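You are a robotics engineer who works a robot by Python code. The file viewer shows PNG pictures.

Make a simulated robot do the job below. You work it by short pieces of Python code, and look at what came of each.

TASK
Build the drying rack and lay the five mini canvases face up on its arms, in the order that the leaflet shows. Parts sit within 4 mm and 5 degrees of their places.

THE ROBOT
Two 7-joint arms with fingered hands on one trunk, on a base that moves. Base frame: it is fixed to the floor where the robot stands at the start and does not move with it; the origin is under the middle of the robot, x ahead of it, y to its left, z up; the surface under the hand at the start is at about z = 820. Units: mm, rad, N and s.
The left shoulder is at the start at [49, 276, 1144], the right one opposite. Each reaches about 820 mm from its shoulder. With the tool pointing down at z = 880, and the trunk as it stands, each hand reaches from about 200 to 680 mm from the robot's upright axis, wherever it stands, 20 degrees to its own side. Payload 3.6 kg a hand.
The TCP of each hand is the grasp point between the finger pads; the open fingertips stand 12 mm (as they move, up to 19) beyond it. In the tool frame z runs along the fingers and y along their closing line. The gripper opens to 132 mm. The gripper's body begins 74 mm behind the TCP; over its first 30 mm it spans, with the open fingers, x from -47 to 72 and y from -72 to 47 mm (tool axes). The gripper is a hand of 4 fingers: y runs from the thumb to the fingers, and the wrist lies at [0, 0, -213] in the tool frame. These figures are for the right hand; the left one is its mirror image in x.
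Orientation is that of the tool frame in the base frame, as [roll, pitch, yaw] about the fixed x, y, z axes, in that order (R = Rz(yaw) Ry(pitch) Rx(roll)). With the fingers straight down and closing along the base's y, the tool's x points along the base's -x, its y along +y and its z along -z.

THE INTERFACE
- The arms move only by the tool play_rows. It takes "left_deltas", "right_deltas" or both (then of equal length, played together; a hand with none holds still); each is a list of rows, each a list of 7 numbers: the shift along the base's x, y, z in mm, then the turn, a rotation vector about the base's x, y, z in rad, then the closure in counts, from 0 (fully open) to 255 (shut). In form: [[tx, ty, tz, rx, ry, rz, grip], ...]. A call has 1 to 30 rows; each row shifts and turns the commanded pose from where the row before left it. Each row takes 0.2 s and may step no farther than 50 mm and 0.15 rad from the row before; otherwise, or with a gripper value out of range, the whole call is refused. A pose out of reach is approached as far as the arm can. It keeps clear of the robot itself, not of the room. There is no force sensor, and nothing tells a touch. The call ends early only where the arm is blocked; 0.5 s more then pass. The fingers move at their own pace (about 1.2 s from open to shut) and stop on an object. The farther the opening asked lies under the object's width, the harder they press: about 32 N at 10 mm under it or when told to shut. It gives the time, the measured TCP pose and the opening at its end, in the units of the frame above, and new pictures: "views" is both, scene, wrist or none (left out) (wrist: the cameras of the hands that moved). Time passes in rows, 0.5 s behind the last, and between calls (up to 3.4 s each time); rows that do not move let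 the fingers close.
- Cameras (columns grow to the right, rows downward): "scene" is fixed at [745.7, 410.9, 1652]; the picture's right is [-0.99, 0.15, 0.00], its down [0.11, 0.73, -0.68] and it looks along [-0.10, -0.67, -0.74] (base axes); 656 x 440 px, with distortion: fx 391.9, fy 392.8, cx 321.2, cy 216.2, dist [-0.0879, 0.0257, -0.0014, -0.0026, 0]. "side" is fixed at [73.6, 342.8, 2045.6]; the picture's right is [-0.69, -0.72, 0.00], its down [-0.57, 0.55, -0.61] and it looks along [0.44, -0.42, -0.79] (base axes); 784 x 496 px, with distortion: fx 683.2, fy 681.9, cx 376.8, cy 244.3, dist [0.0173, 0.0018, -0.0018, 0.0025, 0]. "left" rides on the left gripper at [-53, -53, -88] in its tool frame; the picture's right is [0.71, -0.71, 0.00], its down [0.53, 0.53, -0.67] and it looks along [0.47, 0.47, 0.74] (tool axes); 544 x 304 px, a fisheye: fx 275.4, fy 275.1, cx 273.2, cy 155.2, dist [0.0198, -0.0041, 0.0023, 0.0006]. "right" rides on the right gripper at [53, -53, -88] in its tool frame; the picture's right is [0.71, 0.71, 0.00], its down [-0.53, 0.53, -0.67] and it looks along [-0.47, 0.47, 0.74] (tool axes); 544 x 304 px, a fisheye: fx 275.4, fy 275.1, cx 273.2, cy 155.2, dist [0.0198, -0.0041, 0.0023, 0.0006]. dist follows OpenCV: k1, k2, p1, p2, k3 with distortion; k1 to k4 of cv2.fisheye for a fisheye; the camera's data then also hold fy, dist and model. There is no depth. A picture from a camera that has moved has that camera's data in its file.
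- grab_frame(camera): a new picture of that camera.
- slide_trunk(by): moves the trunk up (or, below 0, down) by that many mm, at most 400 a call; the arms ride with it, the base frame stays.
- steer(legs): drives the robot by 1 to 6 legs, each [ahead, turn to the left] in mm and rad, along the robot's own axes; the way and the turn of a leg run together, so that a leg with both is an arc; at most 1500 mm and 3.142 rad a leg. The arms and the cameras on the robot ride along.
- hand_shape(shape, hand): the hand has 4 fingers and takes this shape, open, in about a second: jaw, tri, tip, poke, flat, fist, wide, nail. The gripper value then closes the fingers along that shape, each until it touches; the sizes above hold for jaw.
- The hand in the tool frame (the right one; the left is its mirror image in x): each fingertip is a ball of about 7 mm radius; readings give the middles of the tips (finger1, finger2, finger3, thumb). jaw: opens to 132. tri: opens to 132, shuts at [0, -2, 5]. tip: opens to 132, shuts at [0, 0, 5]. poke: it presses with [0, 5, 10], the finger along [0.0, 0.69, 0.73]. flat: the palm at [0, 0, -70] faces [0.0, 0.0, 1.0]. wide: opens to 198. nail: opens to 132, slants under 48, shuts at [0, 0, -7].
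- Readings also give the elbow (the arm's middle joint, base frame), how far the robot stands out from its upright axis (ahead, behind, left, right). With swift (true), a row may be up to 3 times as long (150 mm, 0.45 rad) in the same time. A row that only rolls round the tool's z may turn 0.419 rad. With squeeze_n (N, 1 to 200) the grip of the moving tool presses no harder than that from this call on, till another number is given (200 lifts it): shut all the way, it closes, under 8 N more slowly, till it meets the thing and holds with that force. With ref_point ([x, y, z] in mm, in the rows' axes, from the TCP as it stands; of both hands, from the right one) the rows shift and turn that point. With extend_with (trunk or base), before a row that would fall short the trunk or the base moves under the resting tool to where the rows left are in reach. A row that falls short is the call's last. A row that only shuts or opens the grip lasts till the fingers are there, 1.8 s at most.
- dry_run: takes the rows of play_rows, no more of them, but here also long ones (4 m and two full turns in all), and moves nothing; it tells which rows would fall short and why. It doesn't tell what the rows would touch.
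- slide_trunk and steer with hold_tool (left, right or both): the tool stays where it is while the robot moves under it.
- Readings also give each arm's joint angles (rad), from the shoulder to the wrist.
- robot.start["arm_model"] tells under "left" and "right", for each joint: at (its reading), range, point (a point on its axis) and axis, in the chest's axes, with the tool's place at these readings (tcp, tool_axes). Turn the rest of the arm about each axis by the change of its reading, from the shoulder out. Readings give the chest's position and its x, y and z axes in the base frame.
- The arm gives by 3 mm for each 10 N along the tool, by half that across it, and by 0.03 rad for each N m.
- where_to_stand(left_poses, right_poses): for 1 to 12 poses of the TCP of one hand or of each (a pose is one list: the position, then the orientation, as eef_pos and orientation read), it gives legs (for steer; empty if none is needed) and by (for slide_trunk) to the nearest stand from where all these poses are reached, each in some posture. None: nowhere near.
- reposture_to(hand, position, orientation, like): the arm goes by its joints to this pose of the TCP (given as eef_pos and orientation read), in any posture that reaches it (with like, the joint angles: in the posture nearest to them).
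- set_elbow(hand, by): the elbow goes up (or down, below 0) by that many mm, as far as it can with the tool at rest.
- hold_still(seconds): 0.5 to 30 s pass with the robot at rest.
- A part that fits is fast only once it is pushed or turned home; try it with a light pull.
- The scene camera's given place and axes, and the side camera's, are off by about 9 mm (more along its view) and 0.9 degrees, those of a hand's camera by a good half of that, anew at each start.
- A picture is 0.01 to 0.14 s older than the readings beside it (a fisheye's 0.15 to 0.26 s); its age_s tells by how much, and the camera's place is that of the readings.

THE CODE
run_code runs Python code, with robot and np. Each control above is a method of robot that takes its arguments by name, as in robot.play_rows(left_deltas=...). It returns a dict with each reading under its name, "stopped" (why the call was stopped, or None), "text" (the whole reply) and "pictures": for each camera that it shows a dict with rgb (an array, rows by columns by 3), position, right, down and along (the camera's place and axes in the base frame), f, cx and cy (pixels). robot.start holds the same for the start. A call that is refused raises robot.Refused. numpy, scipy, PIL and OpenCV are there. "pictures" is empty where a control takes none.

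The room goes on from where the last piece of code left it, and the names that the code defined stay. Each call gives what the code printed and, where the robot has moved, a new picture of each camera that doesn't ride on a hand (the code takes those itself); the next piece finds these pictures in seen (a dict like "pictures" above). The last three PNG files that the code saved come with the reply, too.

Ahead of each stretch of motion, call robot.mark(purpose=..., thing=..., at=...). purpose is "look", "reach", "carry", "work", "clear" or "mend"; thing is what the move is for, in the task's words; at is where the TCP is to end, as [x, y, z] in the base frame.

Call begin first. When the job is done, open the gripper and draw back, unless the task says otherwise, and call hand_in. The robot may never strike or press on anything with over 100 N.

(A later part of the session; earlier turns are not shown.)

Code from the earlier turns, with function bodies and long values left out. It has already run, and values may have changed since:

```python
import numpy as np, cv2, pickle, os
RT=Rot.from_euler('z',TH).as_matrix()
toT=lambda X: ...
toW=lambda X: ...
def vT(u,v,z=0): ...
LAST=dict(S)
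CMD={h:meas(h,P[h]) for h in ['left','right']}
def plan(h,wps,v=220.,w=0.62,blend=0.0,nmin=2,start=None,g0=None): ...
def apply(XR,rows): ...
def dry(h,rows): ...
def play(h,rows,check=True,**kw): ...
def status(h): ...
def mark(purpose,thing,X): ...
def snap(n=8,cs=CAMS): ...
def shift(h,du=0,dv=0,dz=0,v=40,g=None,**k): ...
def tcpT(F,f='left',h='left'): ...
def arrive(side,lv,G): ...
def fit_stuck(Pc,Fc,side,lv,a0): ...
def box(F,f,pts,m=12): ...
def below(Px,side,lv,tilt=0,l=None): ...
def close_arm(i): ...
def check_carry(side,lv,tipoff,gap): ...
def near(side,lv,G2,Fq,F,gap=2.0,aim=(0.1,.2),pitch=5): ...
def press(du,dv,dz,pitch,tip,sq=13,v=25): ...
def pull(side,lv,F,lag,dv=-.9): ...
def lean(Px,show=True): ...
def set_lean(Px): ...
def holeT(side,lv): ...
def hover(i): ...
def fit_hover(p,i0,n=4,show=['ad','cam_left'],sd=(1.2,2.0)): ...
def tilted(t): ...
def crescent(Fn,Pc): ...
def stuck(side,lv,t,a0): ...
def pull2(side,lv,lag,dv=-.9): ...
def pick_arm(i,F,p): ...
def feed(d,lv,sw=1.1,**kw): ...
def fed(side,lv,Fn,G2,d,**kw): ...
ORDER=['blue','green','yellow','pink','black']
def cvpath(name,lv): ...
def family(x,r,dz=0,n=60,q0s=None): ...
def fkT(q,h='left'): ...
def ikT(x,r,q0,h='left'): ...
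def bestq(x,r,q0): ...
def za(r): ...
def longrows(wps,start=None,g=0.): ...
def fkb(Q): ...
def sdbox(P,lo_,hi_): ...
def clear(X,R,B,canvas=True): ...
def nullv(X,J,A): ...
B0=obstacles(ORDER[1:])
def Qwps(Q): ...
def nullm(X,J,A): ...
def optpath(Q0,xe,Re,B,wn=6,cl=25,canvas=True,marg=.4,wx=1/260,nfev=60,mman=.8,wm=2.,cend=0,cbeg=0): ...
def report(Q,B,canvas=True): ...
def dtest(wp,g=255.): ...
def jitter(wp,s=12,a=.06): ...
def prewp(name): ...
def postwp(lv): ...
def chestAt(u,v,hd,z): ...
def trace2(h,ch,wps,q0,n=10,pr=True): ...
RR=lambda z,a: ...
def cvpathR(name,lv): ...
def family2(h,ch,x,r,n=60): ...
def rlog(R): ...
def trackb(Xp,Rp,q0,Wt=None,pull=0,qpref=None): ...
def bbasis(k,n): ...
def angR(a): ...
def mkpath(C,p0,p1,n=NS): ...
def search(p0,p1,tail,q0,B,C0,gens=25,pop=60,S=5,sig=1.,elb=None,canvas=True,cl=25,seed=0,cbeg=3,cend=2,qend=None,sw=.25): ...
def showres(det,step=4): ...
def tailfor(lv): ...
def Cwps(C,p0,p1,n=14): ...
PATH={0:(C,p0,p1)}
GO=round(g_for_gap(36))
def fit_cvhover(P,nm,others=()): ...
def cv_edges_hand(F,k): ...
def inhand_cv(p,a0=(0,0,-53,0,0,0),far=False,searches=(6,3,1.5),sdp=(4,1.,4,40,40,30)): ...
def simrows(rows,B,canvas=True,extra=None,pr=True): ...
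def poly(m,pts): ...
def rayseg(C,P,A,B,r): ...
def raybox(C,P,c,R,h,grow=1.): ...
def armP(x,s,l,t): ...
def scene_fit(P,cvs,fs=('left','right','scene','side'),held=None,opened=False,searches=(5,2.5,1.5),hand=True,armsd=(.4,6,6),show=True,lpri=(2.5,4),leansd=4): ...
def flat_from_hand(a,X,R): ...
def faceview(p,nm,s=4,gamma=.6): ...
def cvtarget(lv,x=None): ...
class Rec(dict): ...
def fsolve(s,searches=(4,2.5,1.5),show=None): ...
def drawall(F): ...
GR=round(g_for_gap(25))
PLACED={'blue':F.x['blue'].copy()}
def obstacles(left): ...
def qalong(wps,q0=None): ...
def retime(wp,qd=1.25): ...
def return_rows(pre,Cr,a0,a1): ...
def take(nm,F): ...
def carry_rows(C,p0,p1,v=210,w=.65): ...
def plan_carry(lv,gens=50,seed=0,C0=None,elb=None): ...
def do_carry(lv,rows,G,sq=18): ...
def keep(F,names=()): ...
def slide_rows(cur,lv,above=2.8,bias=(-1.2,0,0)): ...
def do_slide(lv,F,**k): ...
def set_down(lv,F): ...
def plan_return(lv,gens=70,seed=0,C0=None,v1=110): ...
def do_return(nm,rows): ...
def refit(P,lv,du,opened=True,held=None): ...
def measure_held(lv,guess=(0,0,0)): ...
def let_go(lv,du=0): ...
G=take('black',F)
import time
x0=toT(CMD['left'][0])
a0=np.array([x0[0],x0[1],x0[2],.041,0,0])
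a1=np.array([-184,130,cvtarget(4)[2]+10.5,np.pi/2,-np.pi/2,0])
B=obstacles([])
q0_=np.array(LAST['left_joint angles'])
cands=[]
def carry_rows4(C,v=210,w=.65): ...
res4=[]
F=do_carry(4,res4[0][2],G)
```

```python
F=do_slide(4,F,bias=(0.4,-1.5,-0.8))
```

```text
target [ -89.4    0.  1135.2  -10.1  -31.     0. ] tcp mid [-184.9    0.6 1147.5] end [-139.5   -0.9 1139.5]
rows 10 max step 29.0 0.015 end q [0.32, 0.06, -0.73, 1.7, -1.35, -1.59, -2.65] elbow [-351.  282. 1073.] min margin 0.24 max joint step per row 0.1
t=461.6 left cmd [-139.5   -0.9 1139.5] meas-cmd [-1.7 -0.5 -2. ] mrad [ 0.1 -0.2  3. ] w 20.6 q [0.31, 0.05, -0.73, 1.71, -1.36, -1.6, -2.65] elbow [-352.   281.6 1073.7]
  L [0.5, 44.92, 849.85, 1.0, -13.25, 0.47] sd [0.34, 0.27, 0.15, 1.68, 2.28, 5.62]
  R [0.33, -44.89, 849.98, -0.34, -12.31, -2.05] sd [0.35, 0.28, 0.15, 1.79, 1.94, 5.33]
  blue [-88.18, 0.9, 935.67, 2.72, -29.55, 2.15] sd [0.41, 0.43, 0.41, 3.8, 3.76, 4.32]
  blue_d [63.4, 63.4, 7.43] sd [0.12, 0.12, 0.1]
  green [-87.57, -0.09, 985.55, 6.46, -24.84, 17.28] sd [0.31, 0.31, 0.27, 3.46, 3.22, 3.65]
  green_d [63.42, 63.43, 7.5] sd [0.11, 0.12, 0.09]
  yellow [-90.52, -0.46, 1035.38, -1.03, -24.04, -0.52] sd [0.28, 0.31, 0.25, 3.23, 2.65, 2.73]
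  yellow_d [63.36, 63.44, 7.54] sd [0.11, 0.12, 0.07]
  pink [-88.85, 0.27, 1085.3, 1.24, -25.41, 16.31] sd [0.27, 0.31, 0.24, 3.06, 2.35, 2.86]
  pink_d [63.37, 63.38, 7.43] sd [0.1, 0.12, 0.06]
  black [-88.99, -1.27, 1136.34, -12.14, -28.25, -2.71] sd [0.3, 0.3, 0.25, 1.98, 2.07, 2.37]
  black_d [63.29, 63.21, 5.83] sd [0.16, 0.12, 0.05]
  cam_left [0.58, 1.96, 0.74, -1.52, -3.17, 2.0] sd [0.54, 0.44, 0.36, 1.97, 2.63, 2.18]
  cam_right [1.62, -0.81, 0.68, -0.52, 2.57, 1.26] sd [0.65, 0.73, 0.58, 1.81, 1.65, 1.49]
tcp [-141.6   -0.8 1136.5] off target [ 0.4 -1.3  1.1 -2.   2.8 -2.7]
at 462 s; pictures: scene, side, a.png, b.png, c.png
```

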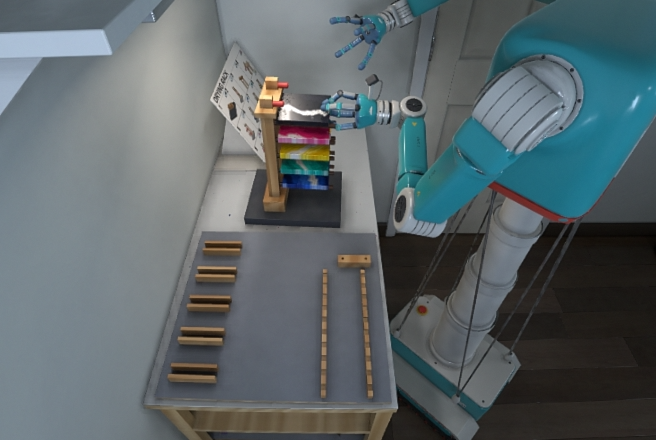

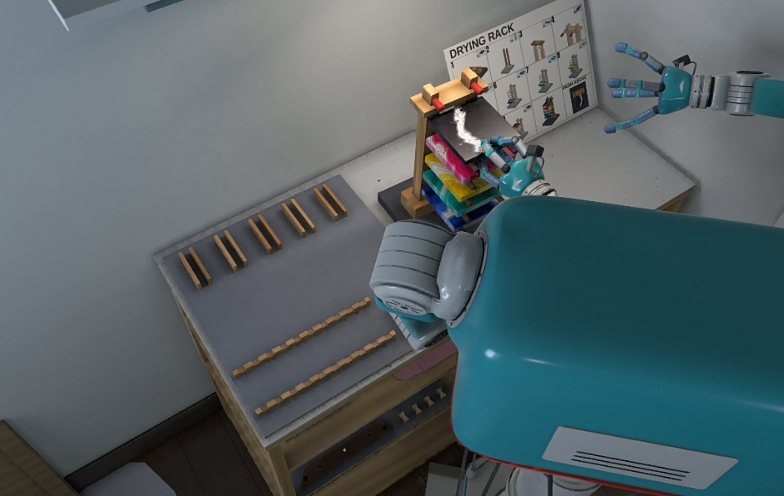

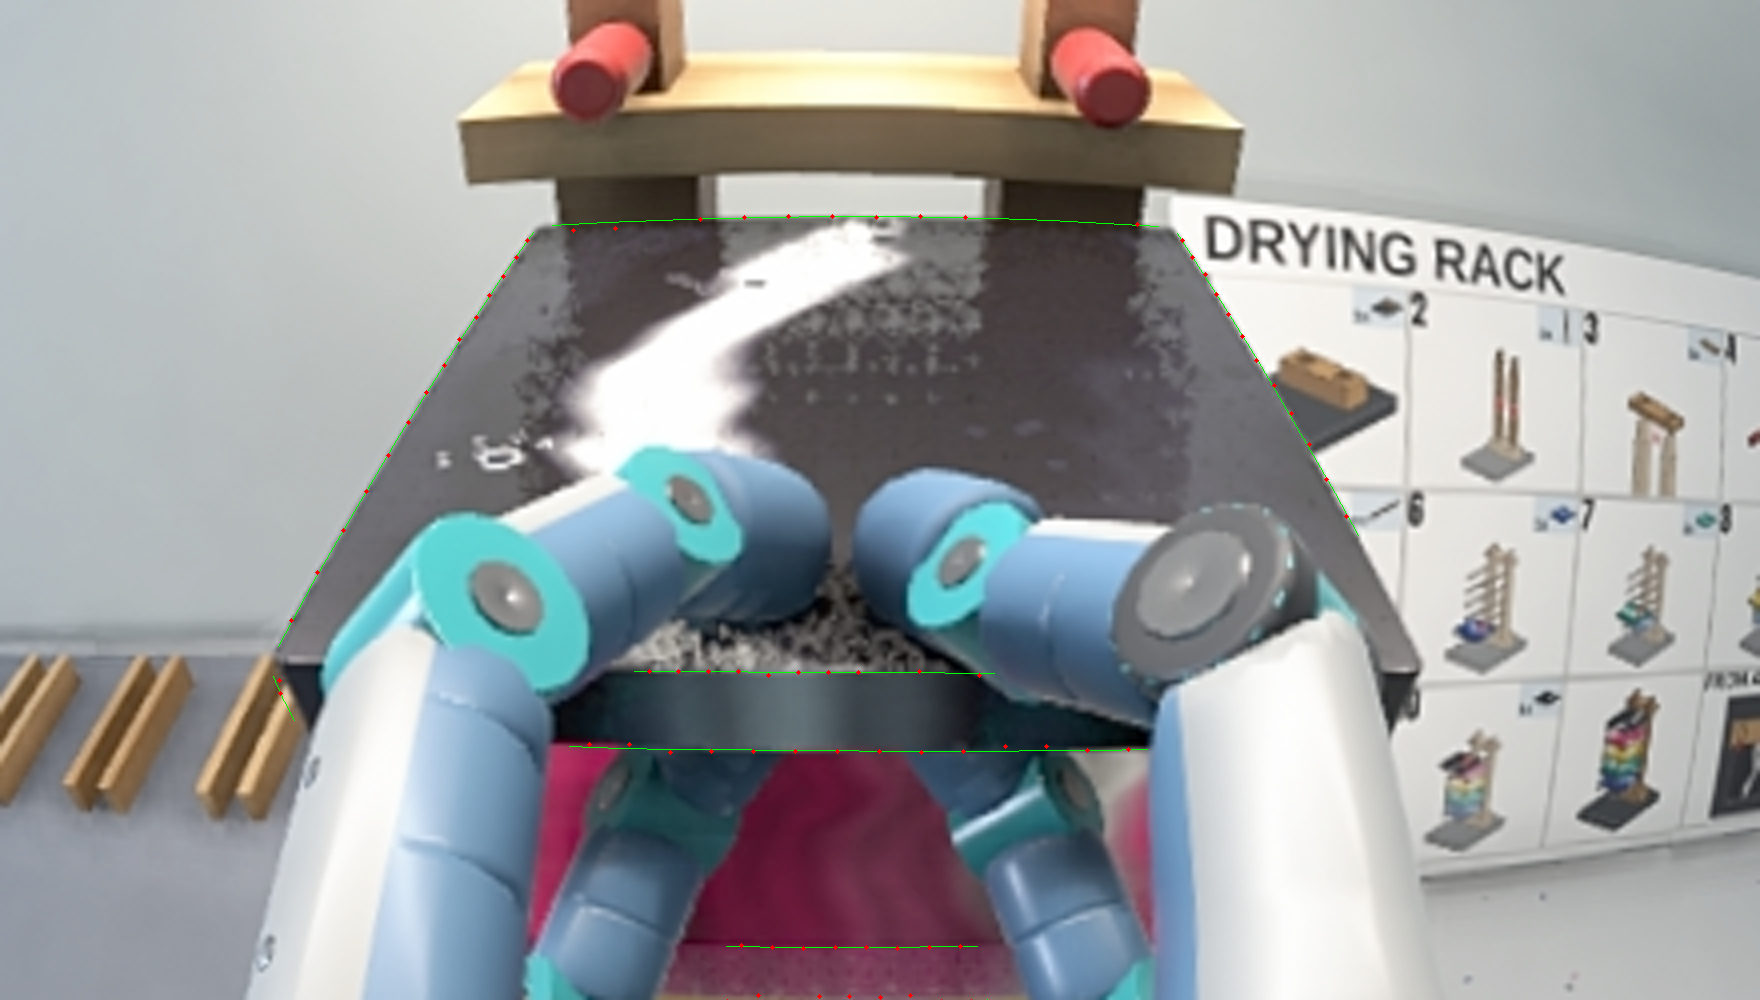

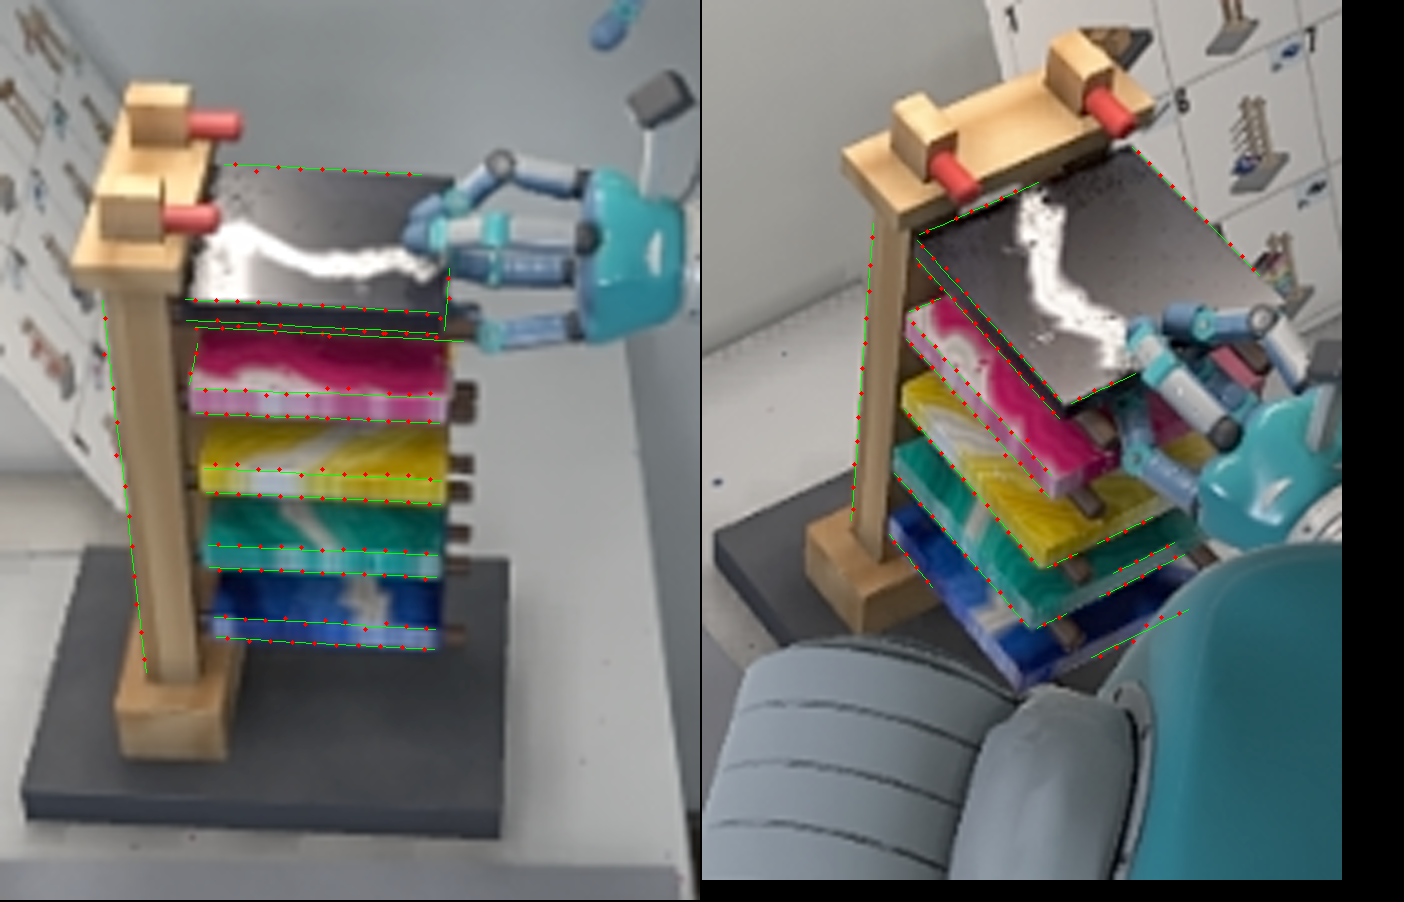

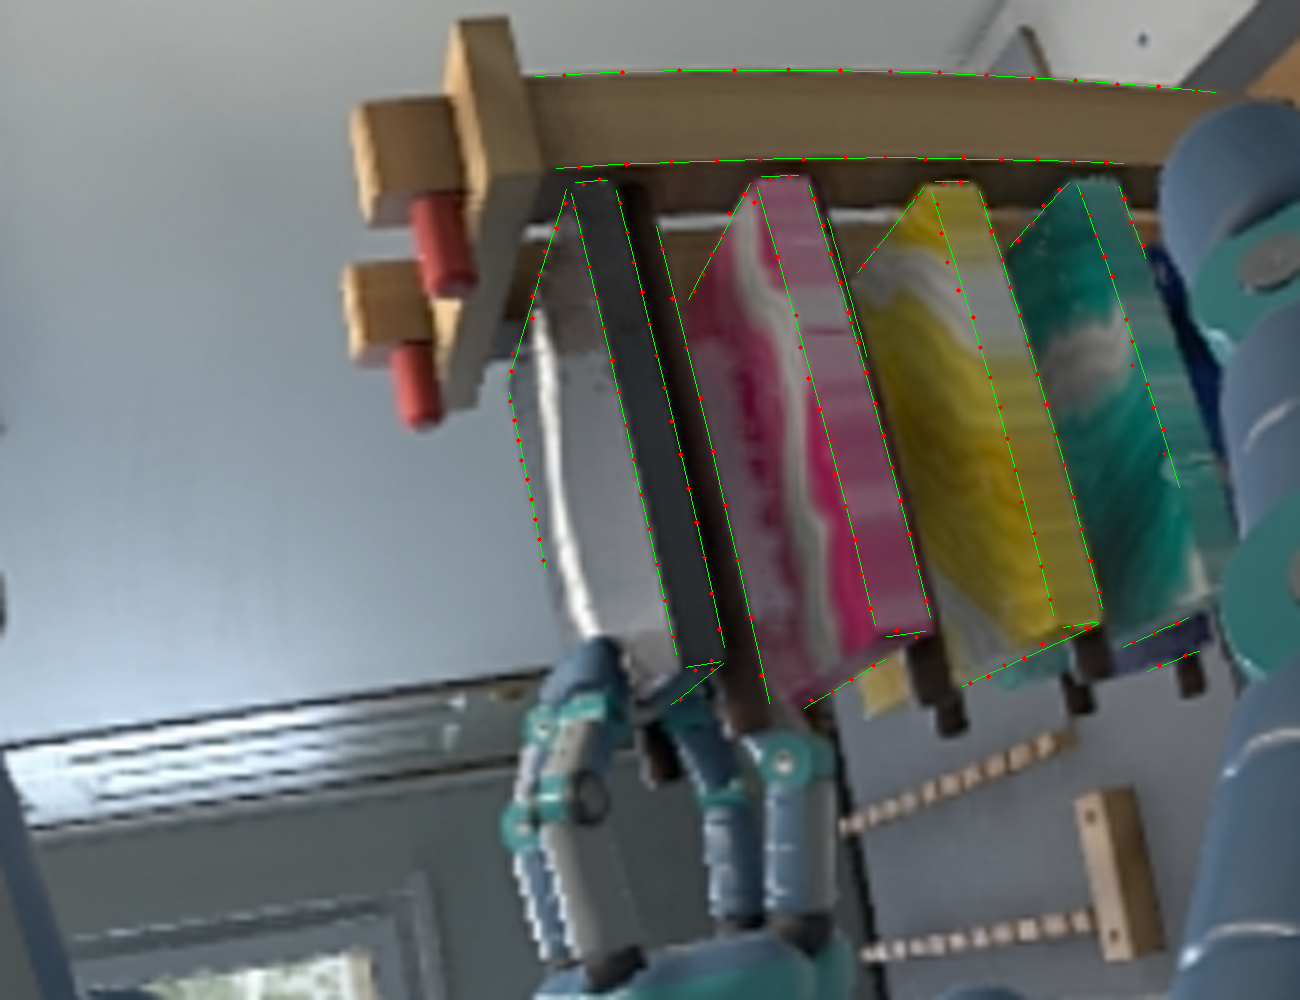

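```python
mark('carry','black canvas',CMD['left'][0]+vT(-0.2,1.0,-2.2)); shift('left',-0.2,1.0,-2.2,v=15); status('left')
F=measure_held(4); print(F.x['black_d'].round(2),tcpT(F)[0])
```

```text
t=462.6 left cmd [-139.7    0.1 1137.3] meas-cmd [-3.   1.3 -2.9] mrad [-0.7 -0.3  2.9] w 20.6 q [0.3, 0.06, -0.73, 1.71, -1.36, -1.6, -2.65] elbow [-356.   283.7 1072.8]
[ -89.     0.5 1134.   -10.7  -27.6   -3.2] off target [ 0.3  0.5 -1.2 -0.6  3.4 -3.2] lean -13.7 -11.8
[63.4 63.2  5.8] [-141.7    1.  1134.1]
at 463 s; pictures: scene, side
```

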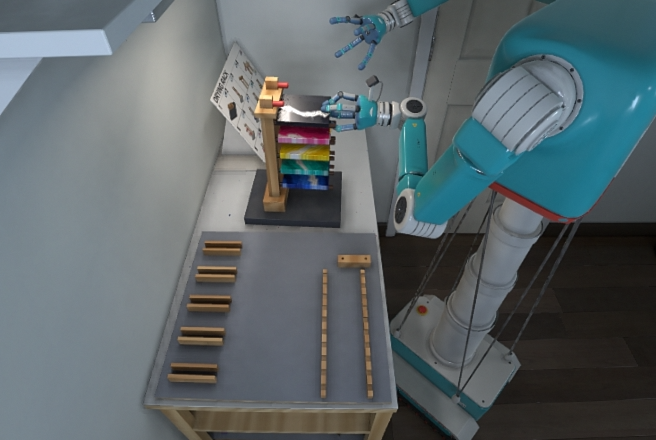

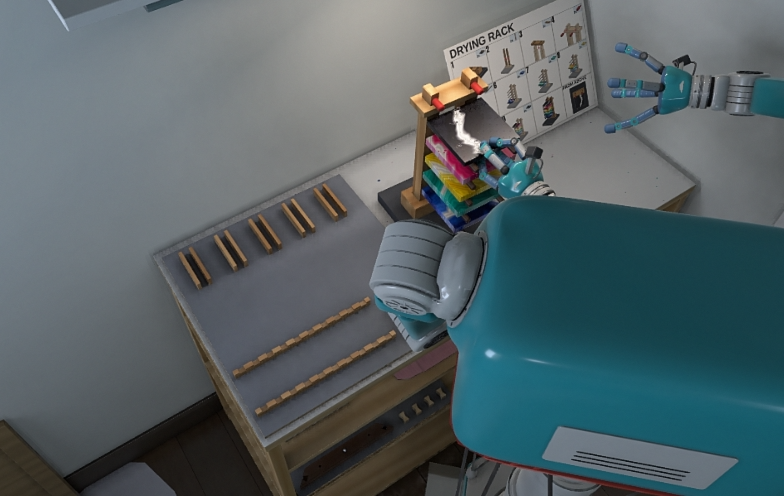

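```python
F=let_go(4,F.off[0]); print(F.x['black_d'].round(2),tcpT(F)[0],LAST['left_fingertips'])
```

```text
t=464.1 left cmd [-139.7    0.1 1137.3] meas-cmd [-3.   1.2 -2.6] mrad [ 0.1 -1.1  3.1] w 41.4 q [0.3, 0.06, -0.73, 1.71, -1.36, -1.6, -2.65] elbow [-356.   283.7 1072.8]
[ -88.5    0.4 1134.8    2.5  -29.4    0.7] off target [ 0.9  0.4 -0.4 12.6  1.6  0.7] lean -14.2 -12.5
[63.4 63.3  7.4] [-141.7    1.3 1134.6] [[-27.8, 0.1, 5.0], [0.0, 26.2, 4.7], [28.5, -0.2, 5.1], [-0.4, -27.6, 4.8]]
at 464 s; pictures: scene, side, a.png, b.png, c.png
```

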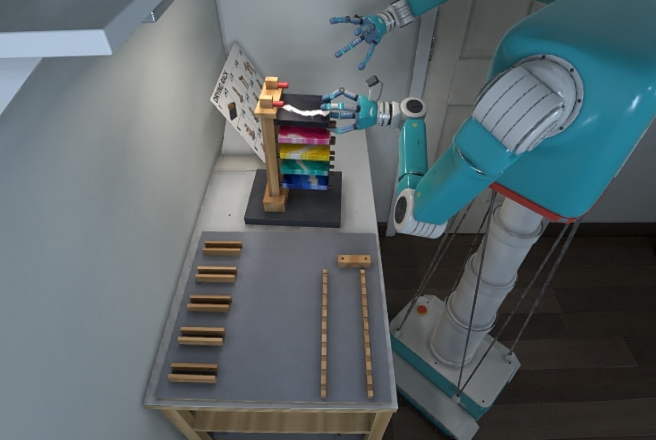

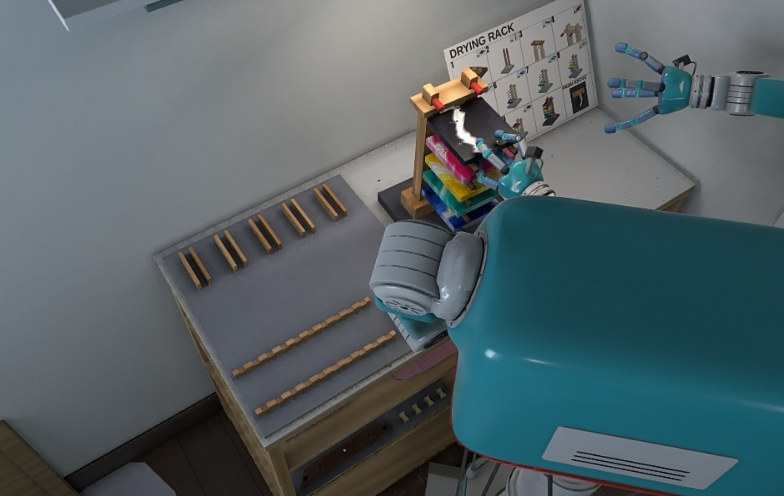

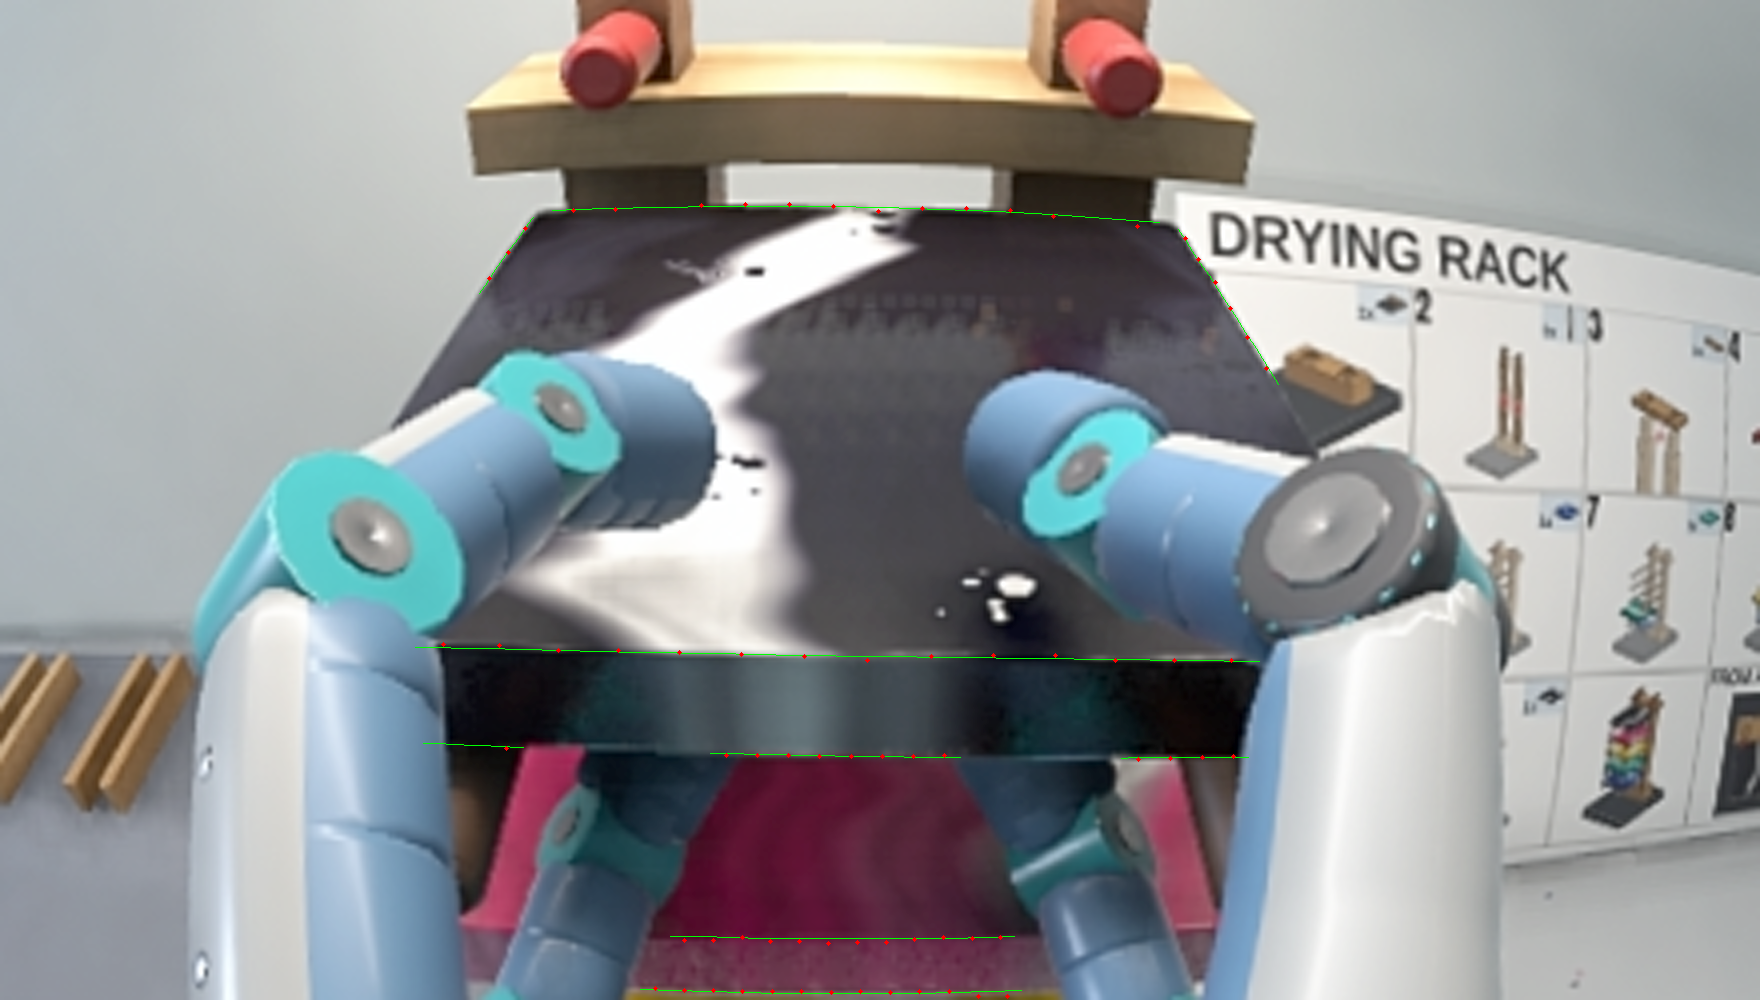

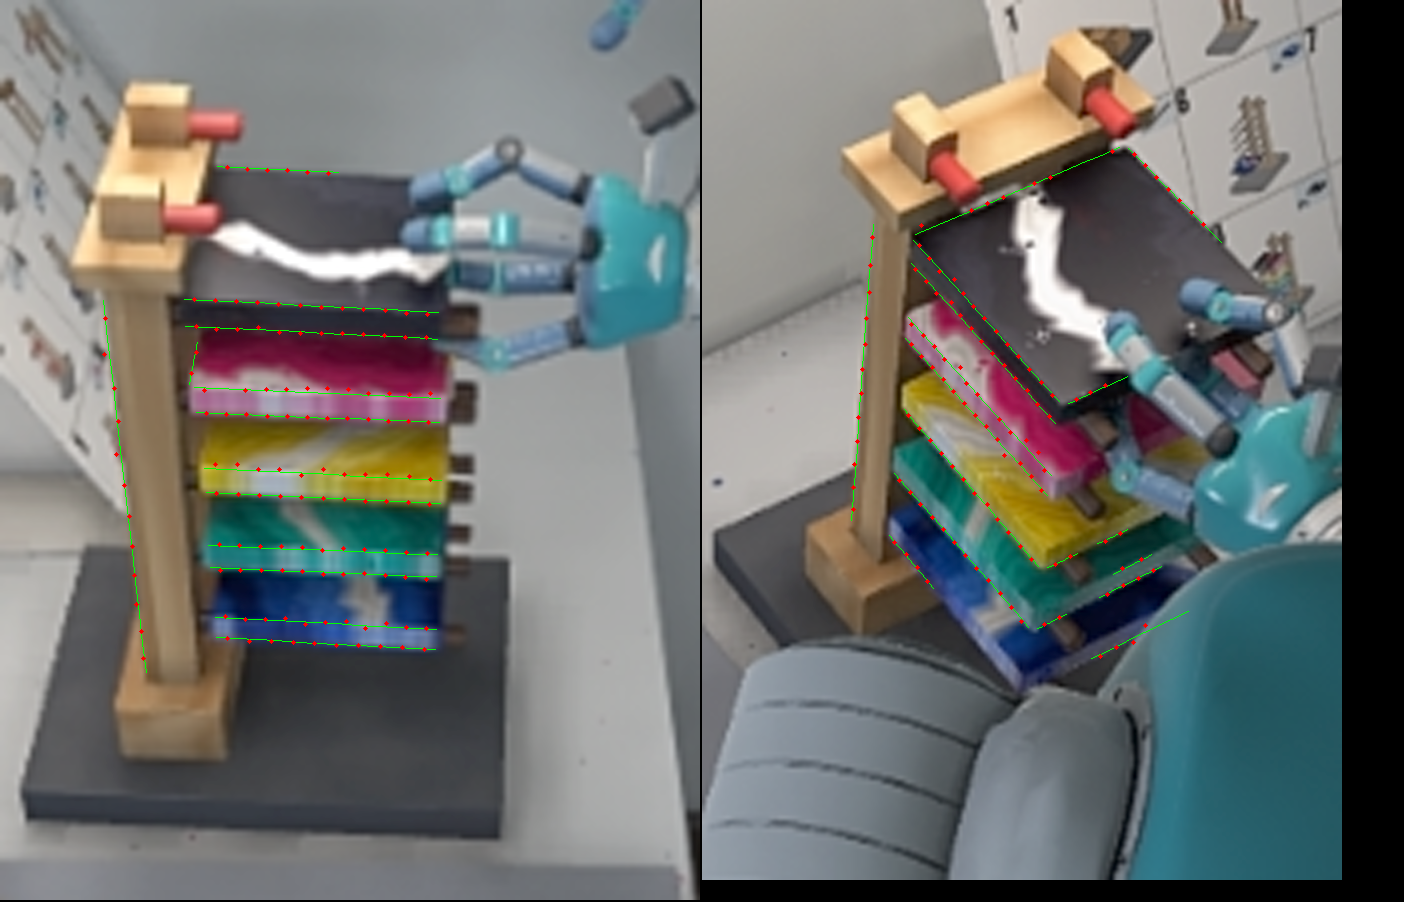

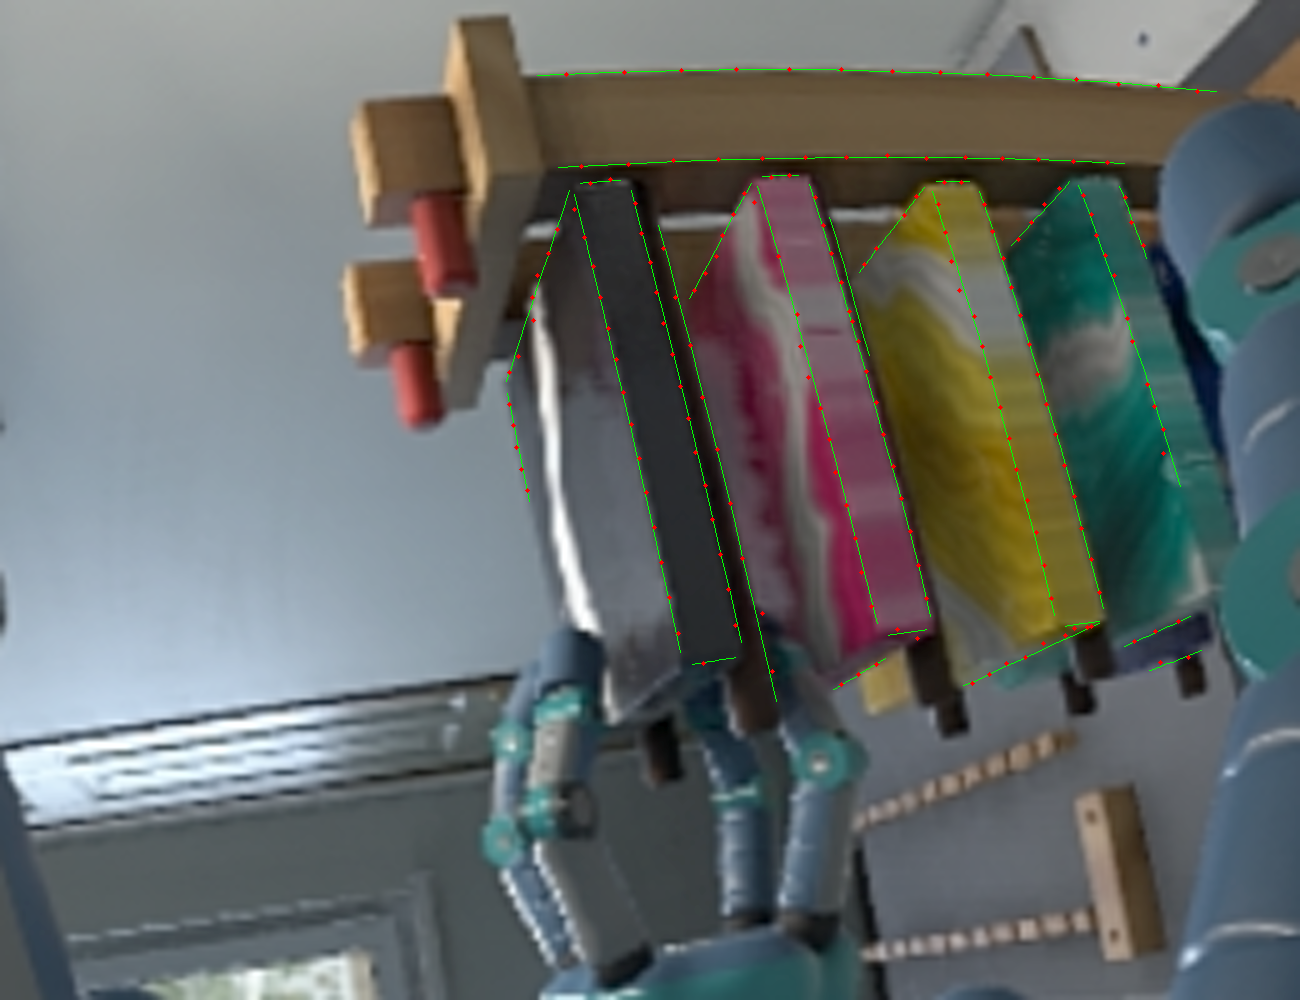

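```python
keep(F,['black'])
X0,R0=CMD['left']; x0=toT(X0); print(GR,GO)
wp=[(toW([-190,x0[1],x0[2]-1.3]),R0,GR,75),(toW([-208,x0[1]+10,x0[2]-1]),R0,GR,110),(toW([-232,x0[1]+105,x0[2]+5]),R0,0,130)]
rowsE=plan('left',wp)
for i,r in enumerate(rowsE):
    p=toT(apply(CMD['left'],rowsE[:i+1])[0])
    if p[0]>-203: r[6]=float(GR)
    print(p.round(1),r[6])
simrows(rowsE,B0,canvas=False); print(dry('left',rowsE))
```

```text
175 145
[-143.5    0.1 1137.2] 175.0
[-155.3    0.1 1136.9] 175.0
[-169.     0.1 1136.6] 175.0
[-182.9    0.4 1136.2] 175.0
[-198.3    5.4 1136.2] 175.0
[-210.    20.3 1137. ] 156.0
[-215.8   41.  1138.3] 118.0
[-221.2   62.2 1139.6] 79.0
[-226.5   83.4 1141. ] 40.0
[-230.8  100.5 1142. ] 8.0
[-232.   105.1 1142.3] 0.0
1 [-143.0, 0.0, 1137.0] q [0.3, 0.06, -0.73, 1.71, -1.36, -1.59, -2.65] clr -24 man 2.05
3 [-169.0, 0.0, 1137.0] q [0.28, 0.03, -0.78, 1.72, -1.4, -1.63, -2.66] clr -18 man 2.01
5 [-198.0, 5.0, 1136.0] q [0.24, 0.0, -0.84, 1.75, -1.45, -1.68, -2.67] clr 9 man 1.95
7 [-216.0, 41.0, 1138.0] q [0.15, 0.06, -0.89, 1.89, -1.5, -1.7, -2.71] clr 26 man 1.83
9 [-227.0, 83.0, 1141.0] q [0.05, 0.14, -0.94, 2.04, -1.53, -1.72, -2.74] clr 45 man 1.66
11 [-232.0, 105.0, 1142.0] q [0.01, 0.18, -0.96, 2.11, -1.55, -1.72, -2.74] clr 61 man 1.56
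rows 11 max step 21.9 0.0 end q [0.01, 0.18, -0.96, 2.11, -1.55, -1.72, -2.74] elbow [-399.  379. 1053.] min margin 0.26 max joint step per row 0.08
every row is in reach
at 464 s; pictures: scene, side
```

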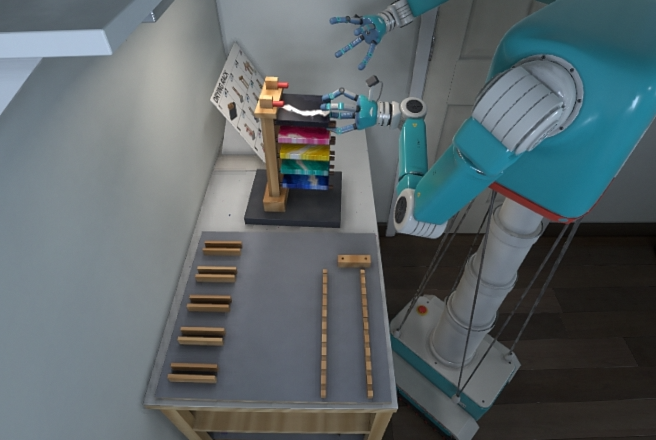

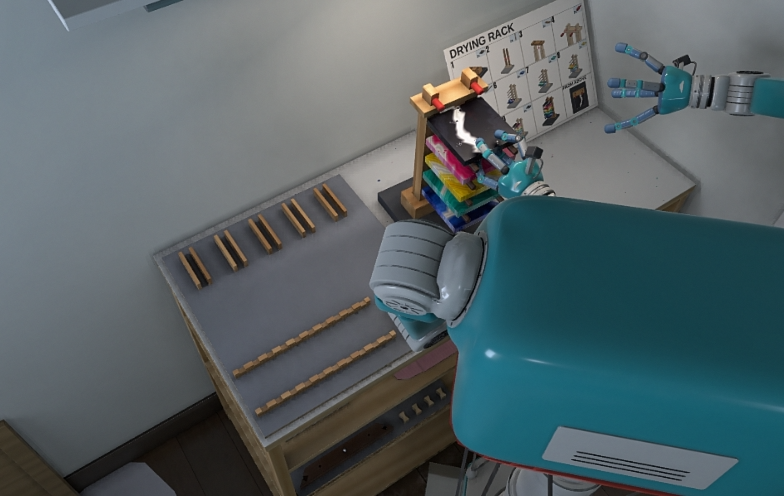

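```python
wp=[(toW([-190,x0[1],x0[2]-1.3]),R0,GR,75),(toW([-209,x0[1]+10,x0[2]-1]),R0,GR,110),(toW([-240,x0[1]+140,x0[2]+10]),R0,0,150)]
rowsE=plan('left',wp)
for i,r in enumerate(rowsE):
    if toT(apply(CMD['left'],rowsE[:i+1])[0])[0]>-203: r[6]=float(GR)
simrows(rowsE,B0,canvas=False,pr=False)
mark('clear','black canvas',wp[-1][0]); play('left',rowsE); status('left')
P=snap(10); F=scene_fit(P,{k:(p,[2,2,1,8,8,15]) for k,p in PLACED.items()},opened=True); drawall(F); F.P=P
for i,k in enumerate(ORDER): print(k,F.x[k].round(1),'since laid',(F.x[k]-PLACED[k]).round(1),'off target',(F.x[k]-cvtarget(i)).round(1))
```

```text
rows 11 max step 28.4 0.0 end q [-0.07, 0.25, -0.99, 2.22, -1.59, -1.73, -2.75] elbow [-403.  412. 1056.] min margin 0.25 max joint step per row 0.1
t=466.7 left cmd [-240.   140.1 1147.3] meas-cmd [-2.3  1.4  0. ] mrad [-0.5 -2.1  2.6] w 121.8 q [-0.13, 0.2, -0.96, 2.22, -1.63, -1.66, -2.76] elbow [-424.3  411.9 1052.2]
  L [0.57, 44.91, 849.84, 1.62, -14.34, -1.52] sd [0.34, 0.26, 0.15, 1.41, 2.37, 5.94]
  R [0.42, -44.9, 849.98, -0.18, -12.7, -1.35] sd [0.36, 0.29, 0.15, 1.79, 1.94, 5.3]
  blue [-88.4, 1.01, 935.47, 3.74, -28.94, 0.93] sd [0.88, 1.13, 0.89, 7.71, 7.22, 10.3]
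  blue_d [63.4, 63.4, 7.42] sd [0.12, 0.12, 0.1]
  green [-87.41, -0.03, 985.39, 9.11, -23.55, 16.9] sd [0.5, 0.46, 0.33, 5.67, 4.51, 5.67]
  green_d [63.42, 63.42, 7.48] sd [0.11, 0.12, 0.09]
  yellow [-90.62, -0.1, 1035.2, 3.46, -29.43, 5.32] sd [0.36, 0.34, 0.29, 4.06, 3.26, 3.19]
  yellow_d [63.39, 63.42, 7.5] sd [0.11, 0.11, 0.08]
  pink [-89.21, 0.33, 1085.39, 7.56, -23.41, 24.13] sd [0.35, 0.36, 0.29, 3.8, 2.9, 4.13]
  pink_d [63.37, 63.37, 7.51] sd [0.11, 0.11, 0.07]
  black [-88.13, 0.3, 1134.52, 3.98, -32.65, 3.08] sd [0.34, 0.31, 0.27, 1.59, 1.96, 2.47]
  black_d [63.32, 63.31, 7.39] sd [0.1, 0.09, 0.06]
  cam_left [1.28, 0.79, 0.4, -1.86, -0.29, 1.37] sd [0.72, 0.66, 0.51, 1.99, 1.85, 1.93]
  cam_right [0.37, -0.01, -0.19, -0.38, -1.73, -0.05] sd [0.67, 0.76, 0.57, 1.86, 1.56, 1.56]
blue [-88.4   1.  935.5   3.7 -28.9   0.9] since laid [ 0.2  0.1 -0.   1.   1.1 -0.1] off target [-0.7  1.  -0.9 17.8 -3.8  0.9]
green [-87.4  -0.  985.4   9.1 -23.6  16.9] since laid [ 0.2  0.1 -0.1  3.7  2.3 -1.2] off target [ 0.8 -0.  -0.9 16.9 -2.4 16.9]
yellow [ -90.6   -0.1 1035.2    3.5  -29.4    5.3] since laid [-0.   0.3 -0.2  5.3 -4.9  6. ] off target [-2.  -0.1 -0.8  1.4 -7.7  5.3]
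pink [ -89.2    0.3 1085.4    7.6  -23.4   24.1] since laid [-0.5  0.  -0.1  6.5  3.4  8.8] off target [-0.1  0.3 -0.6 15.6 -2.2 24.1]
black [ -88.1    0.3 1134.5    4.   -32.7    3.1] since laid [ 0.3 -0.1 -0.3  1.5 -3.3  2.4] off target [ 1.4  0.3 -0.5 12.7  0.5  3.1]
at 467 s; pictures: scene, side, a.png, b.png, c.png
```

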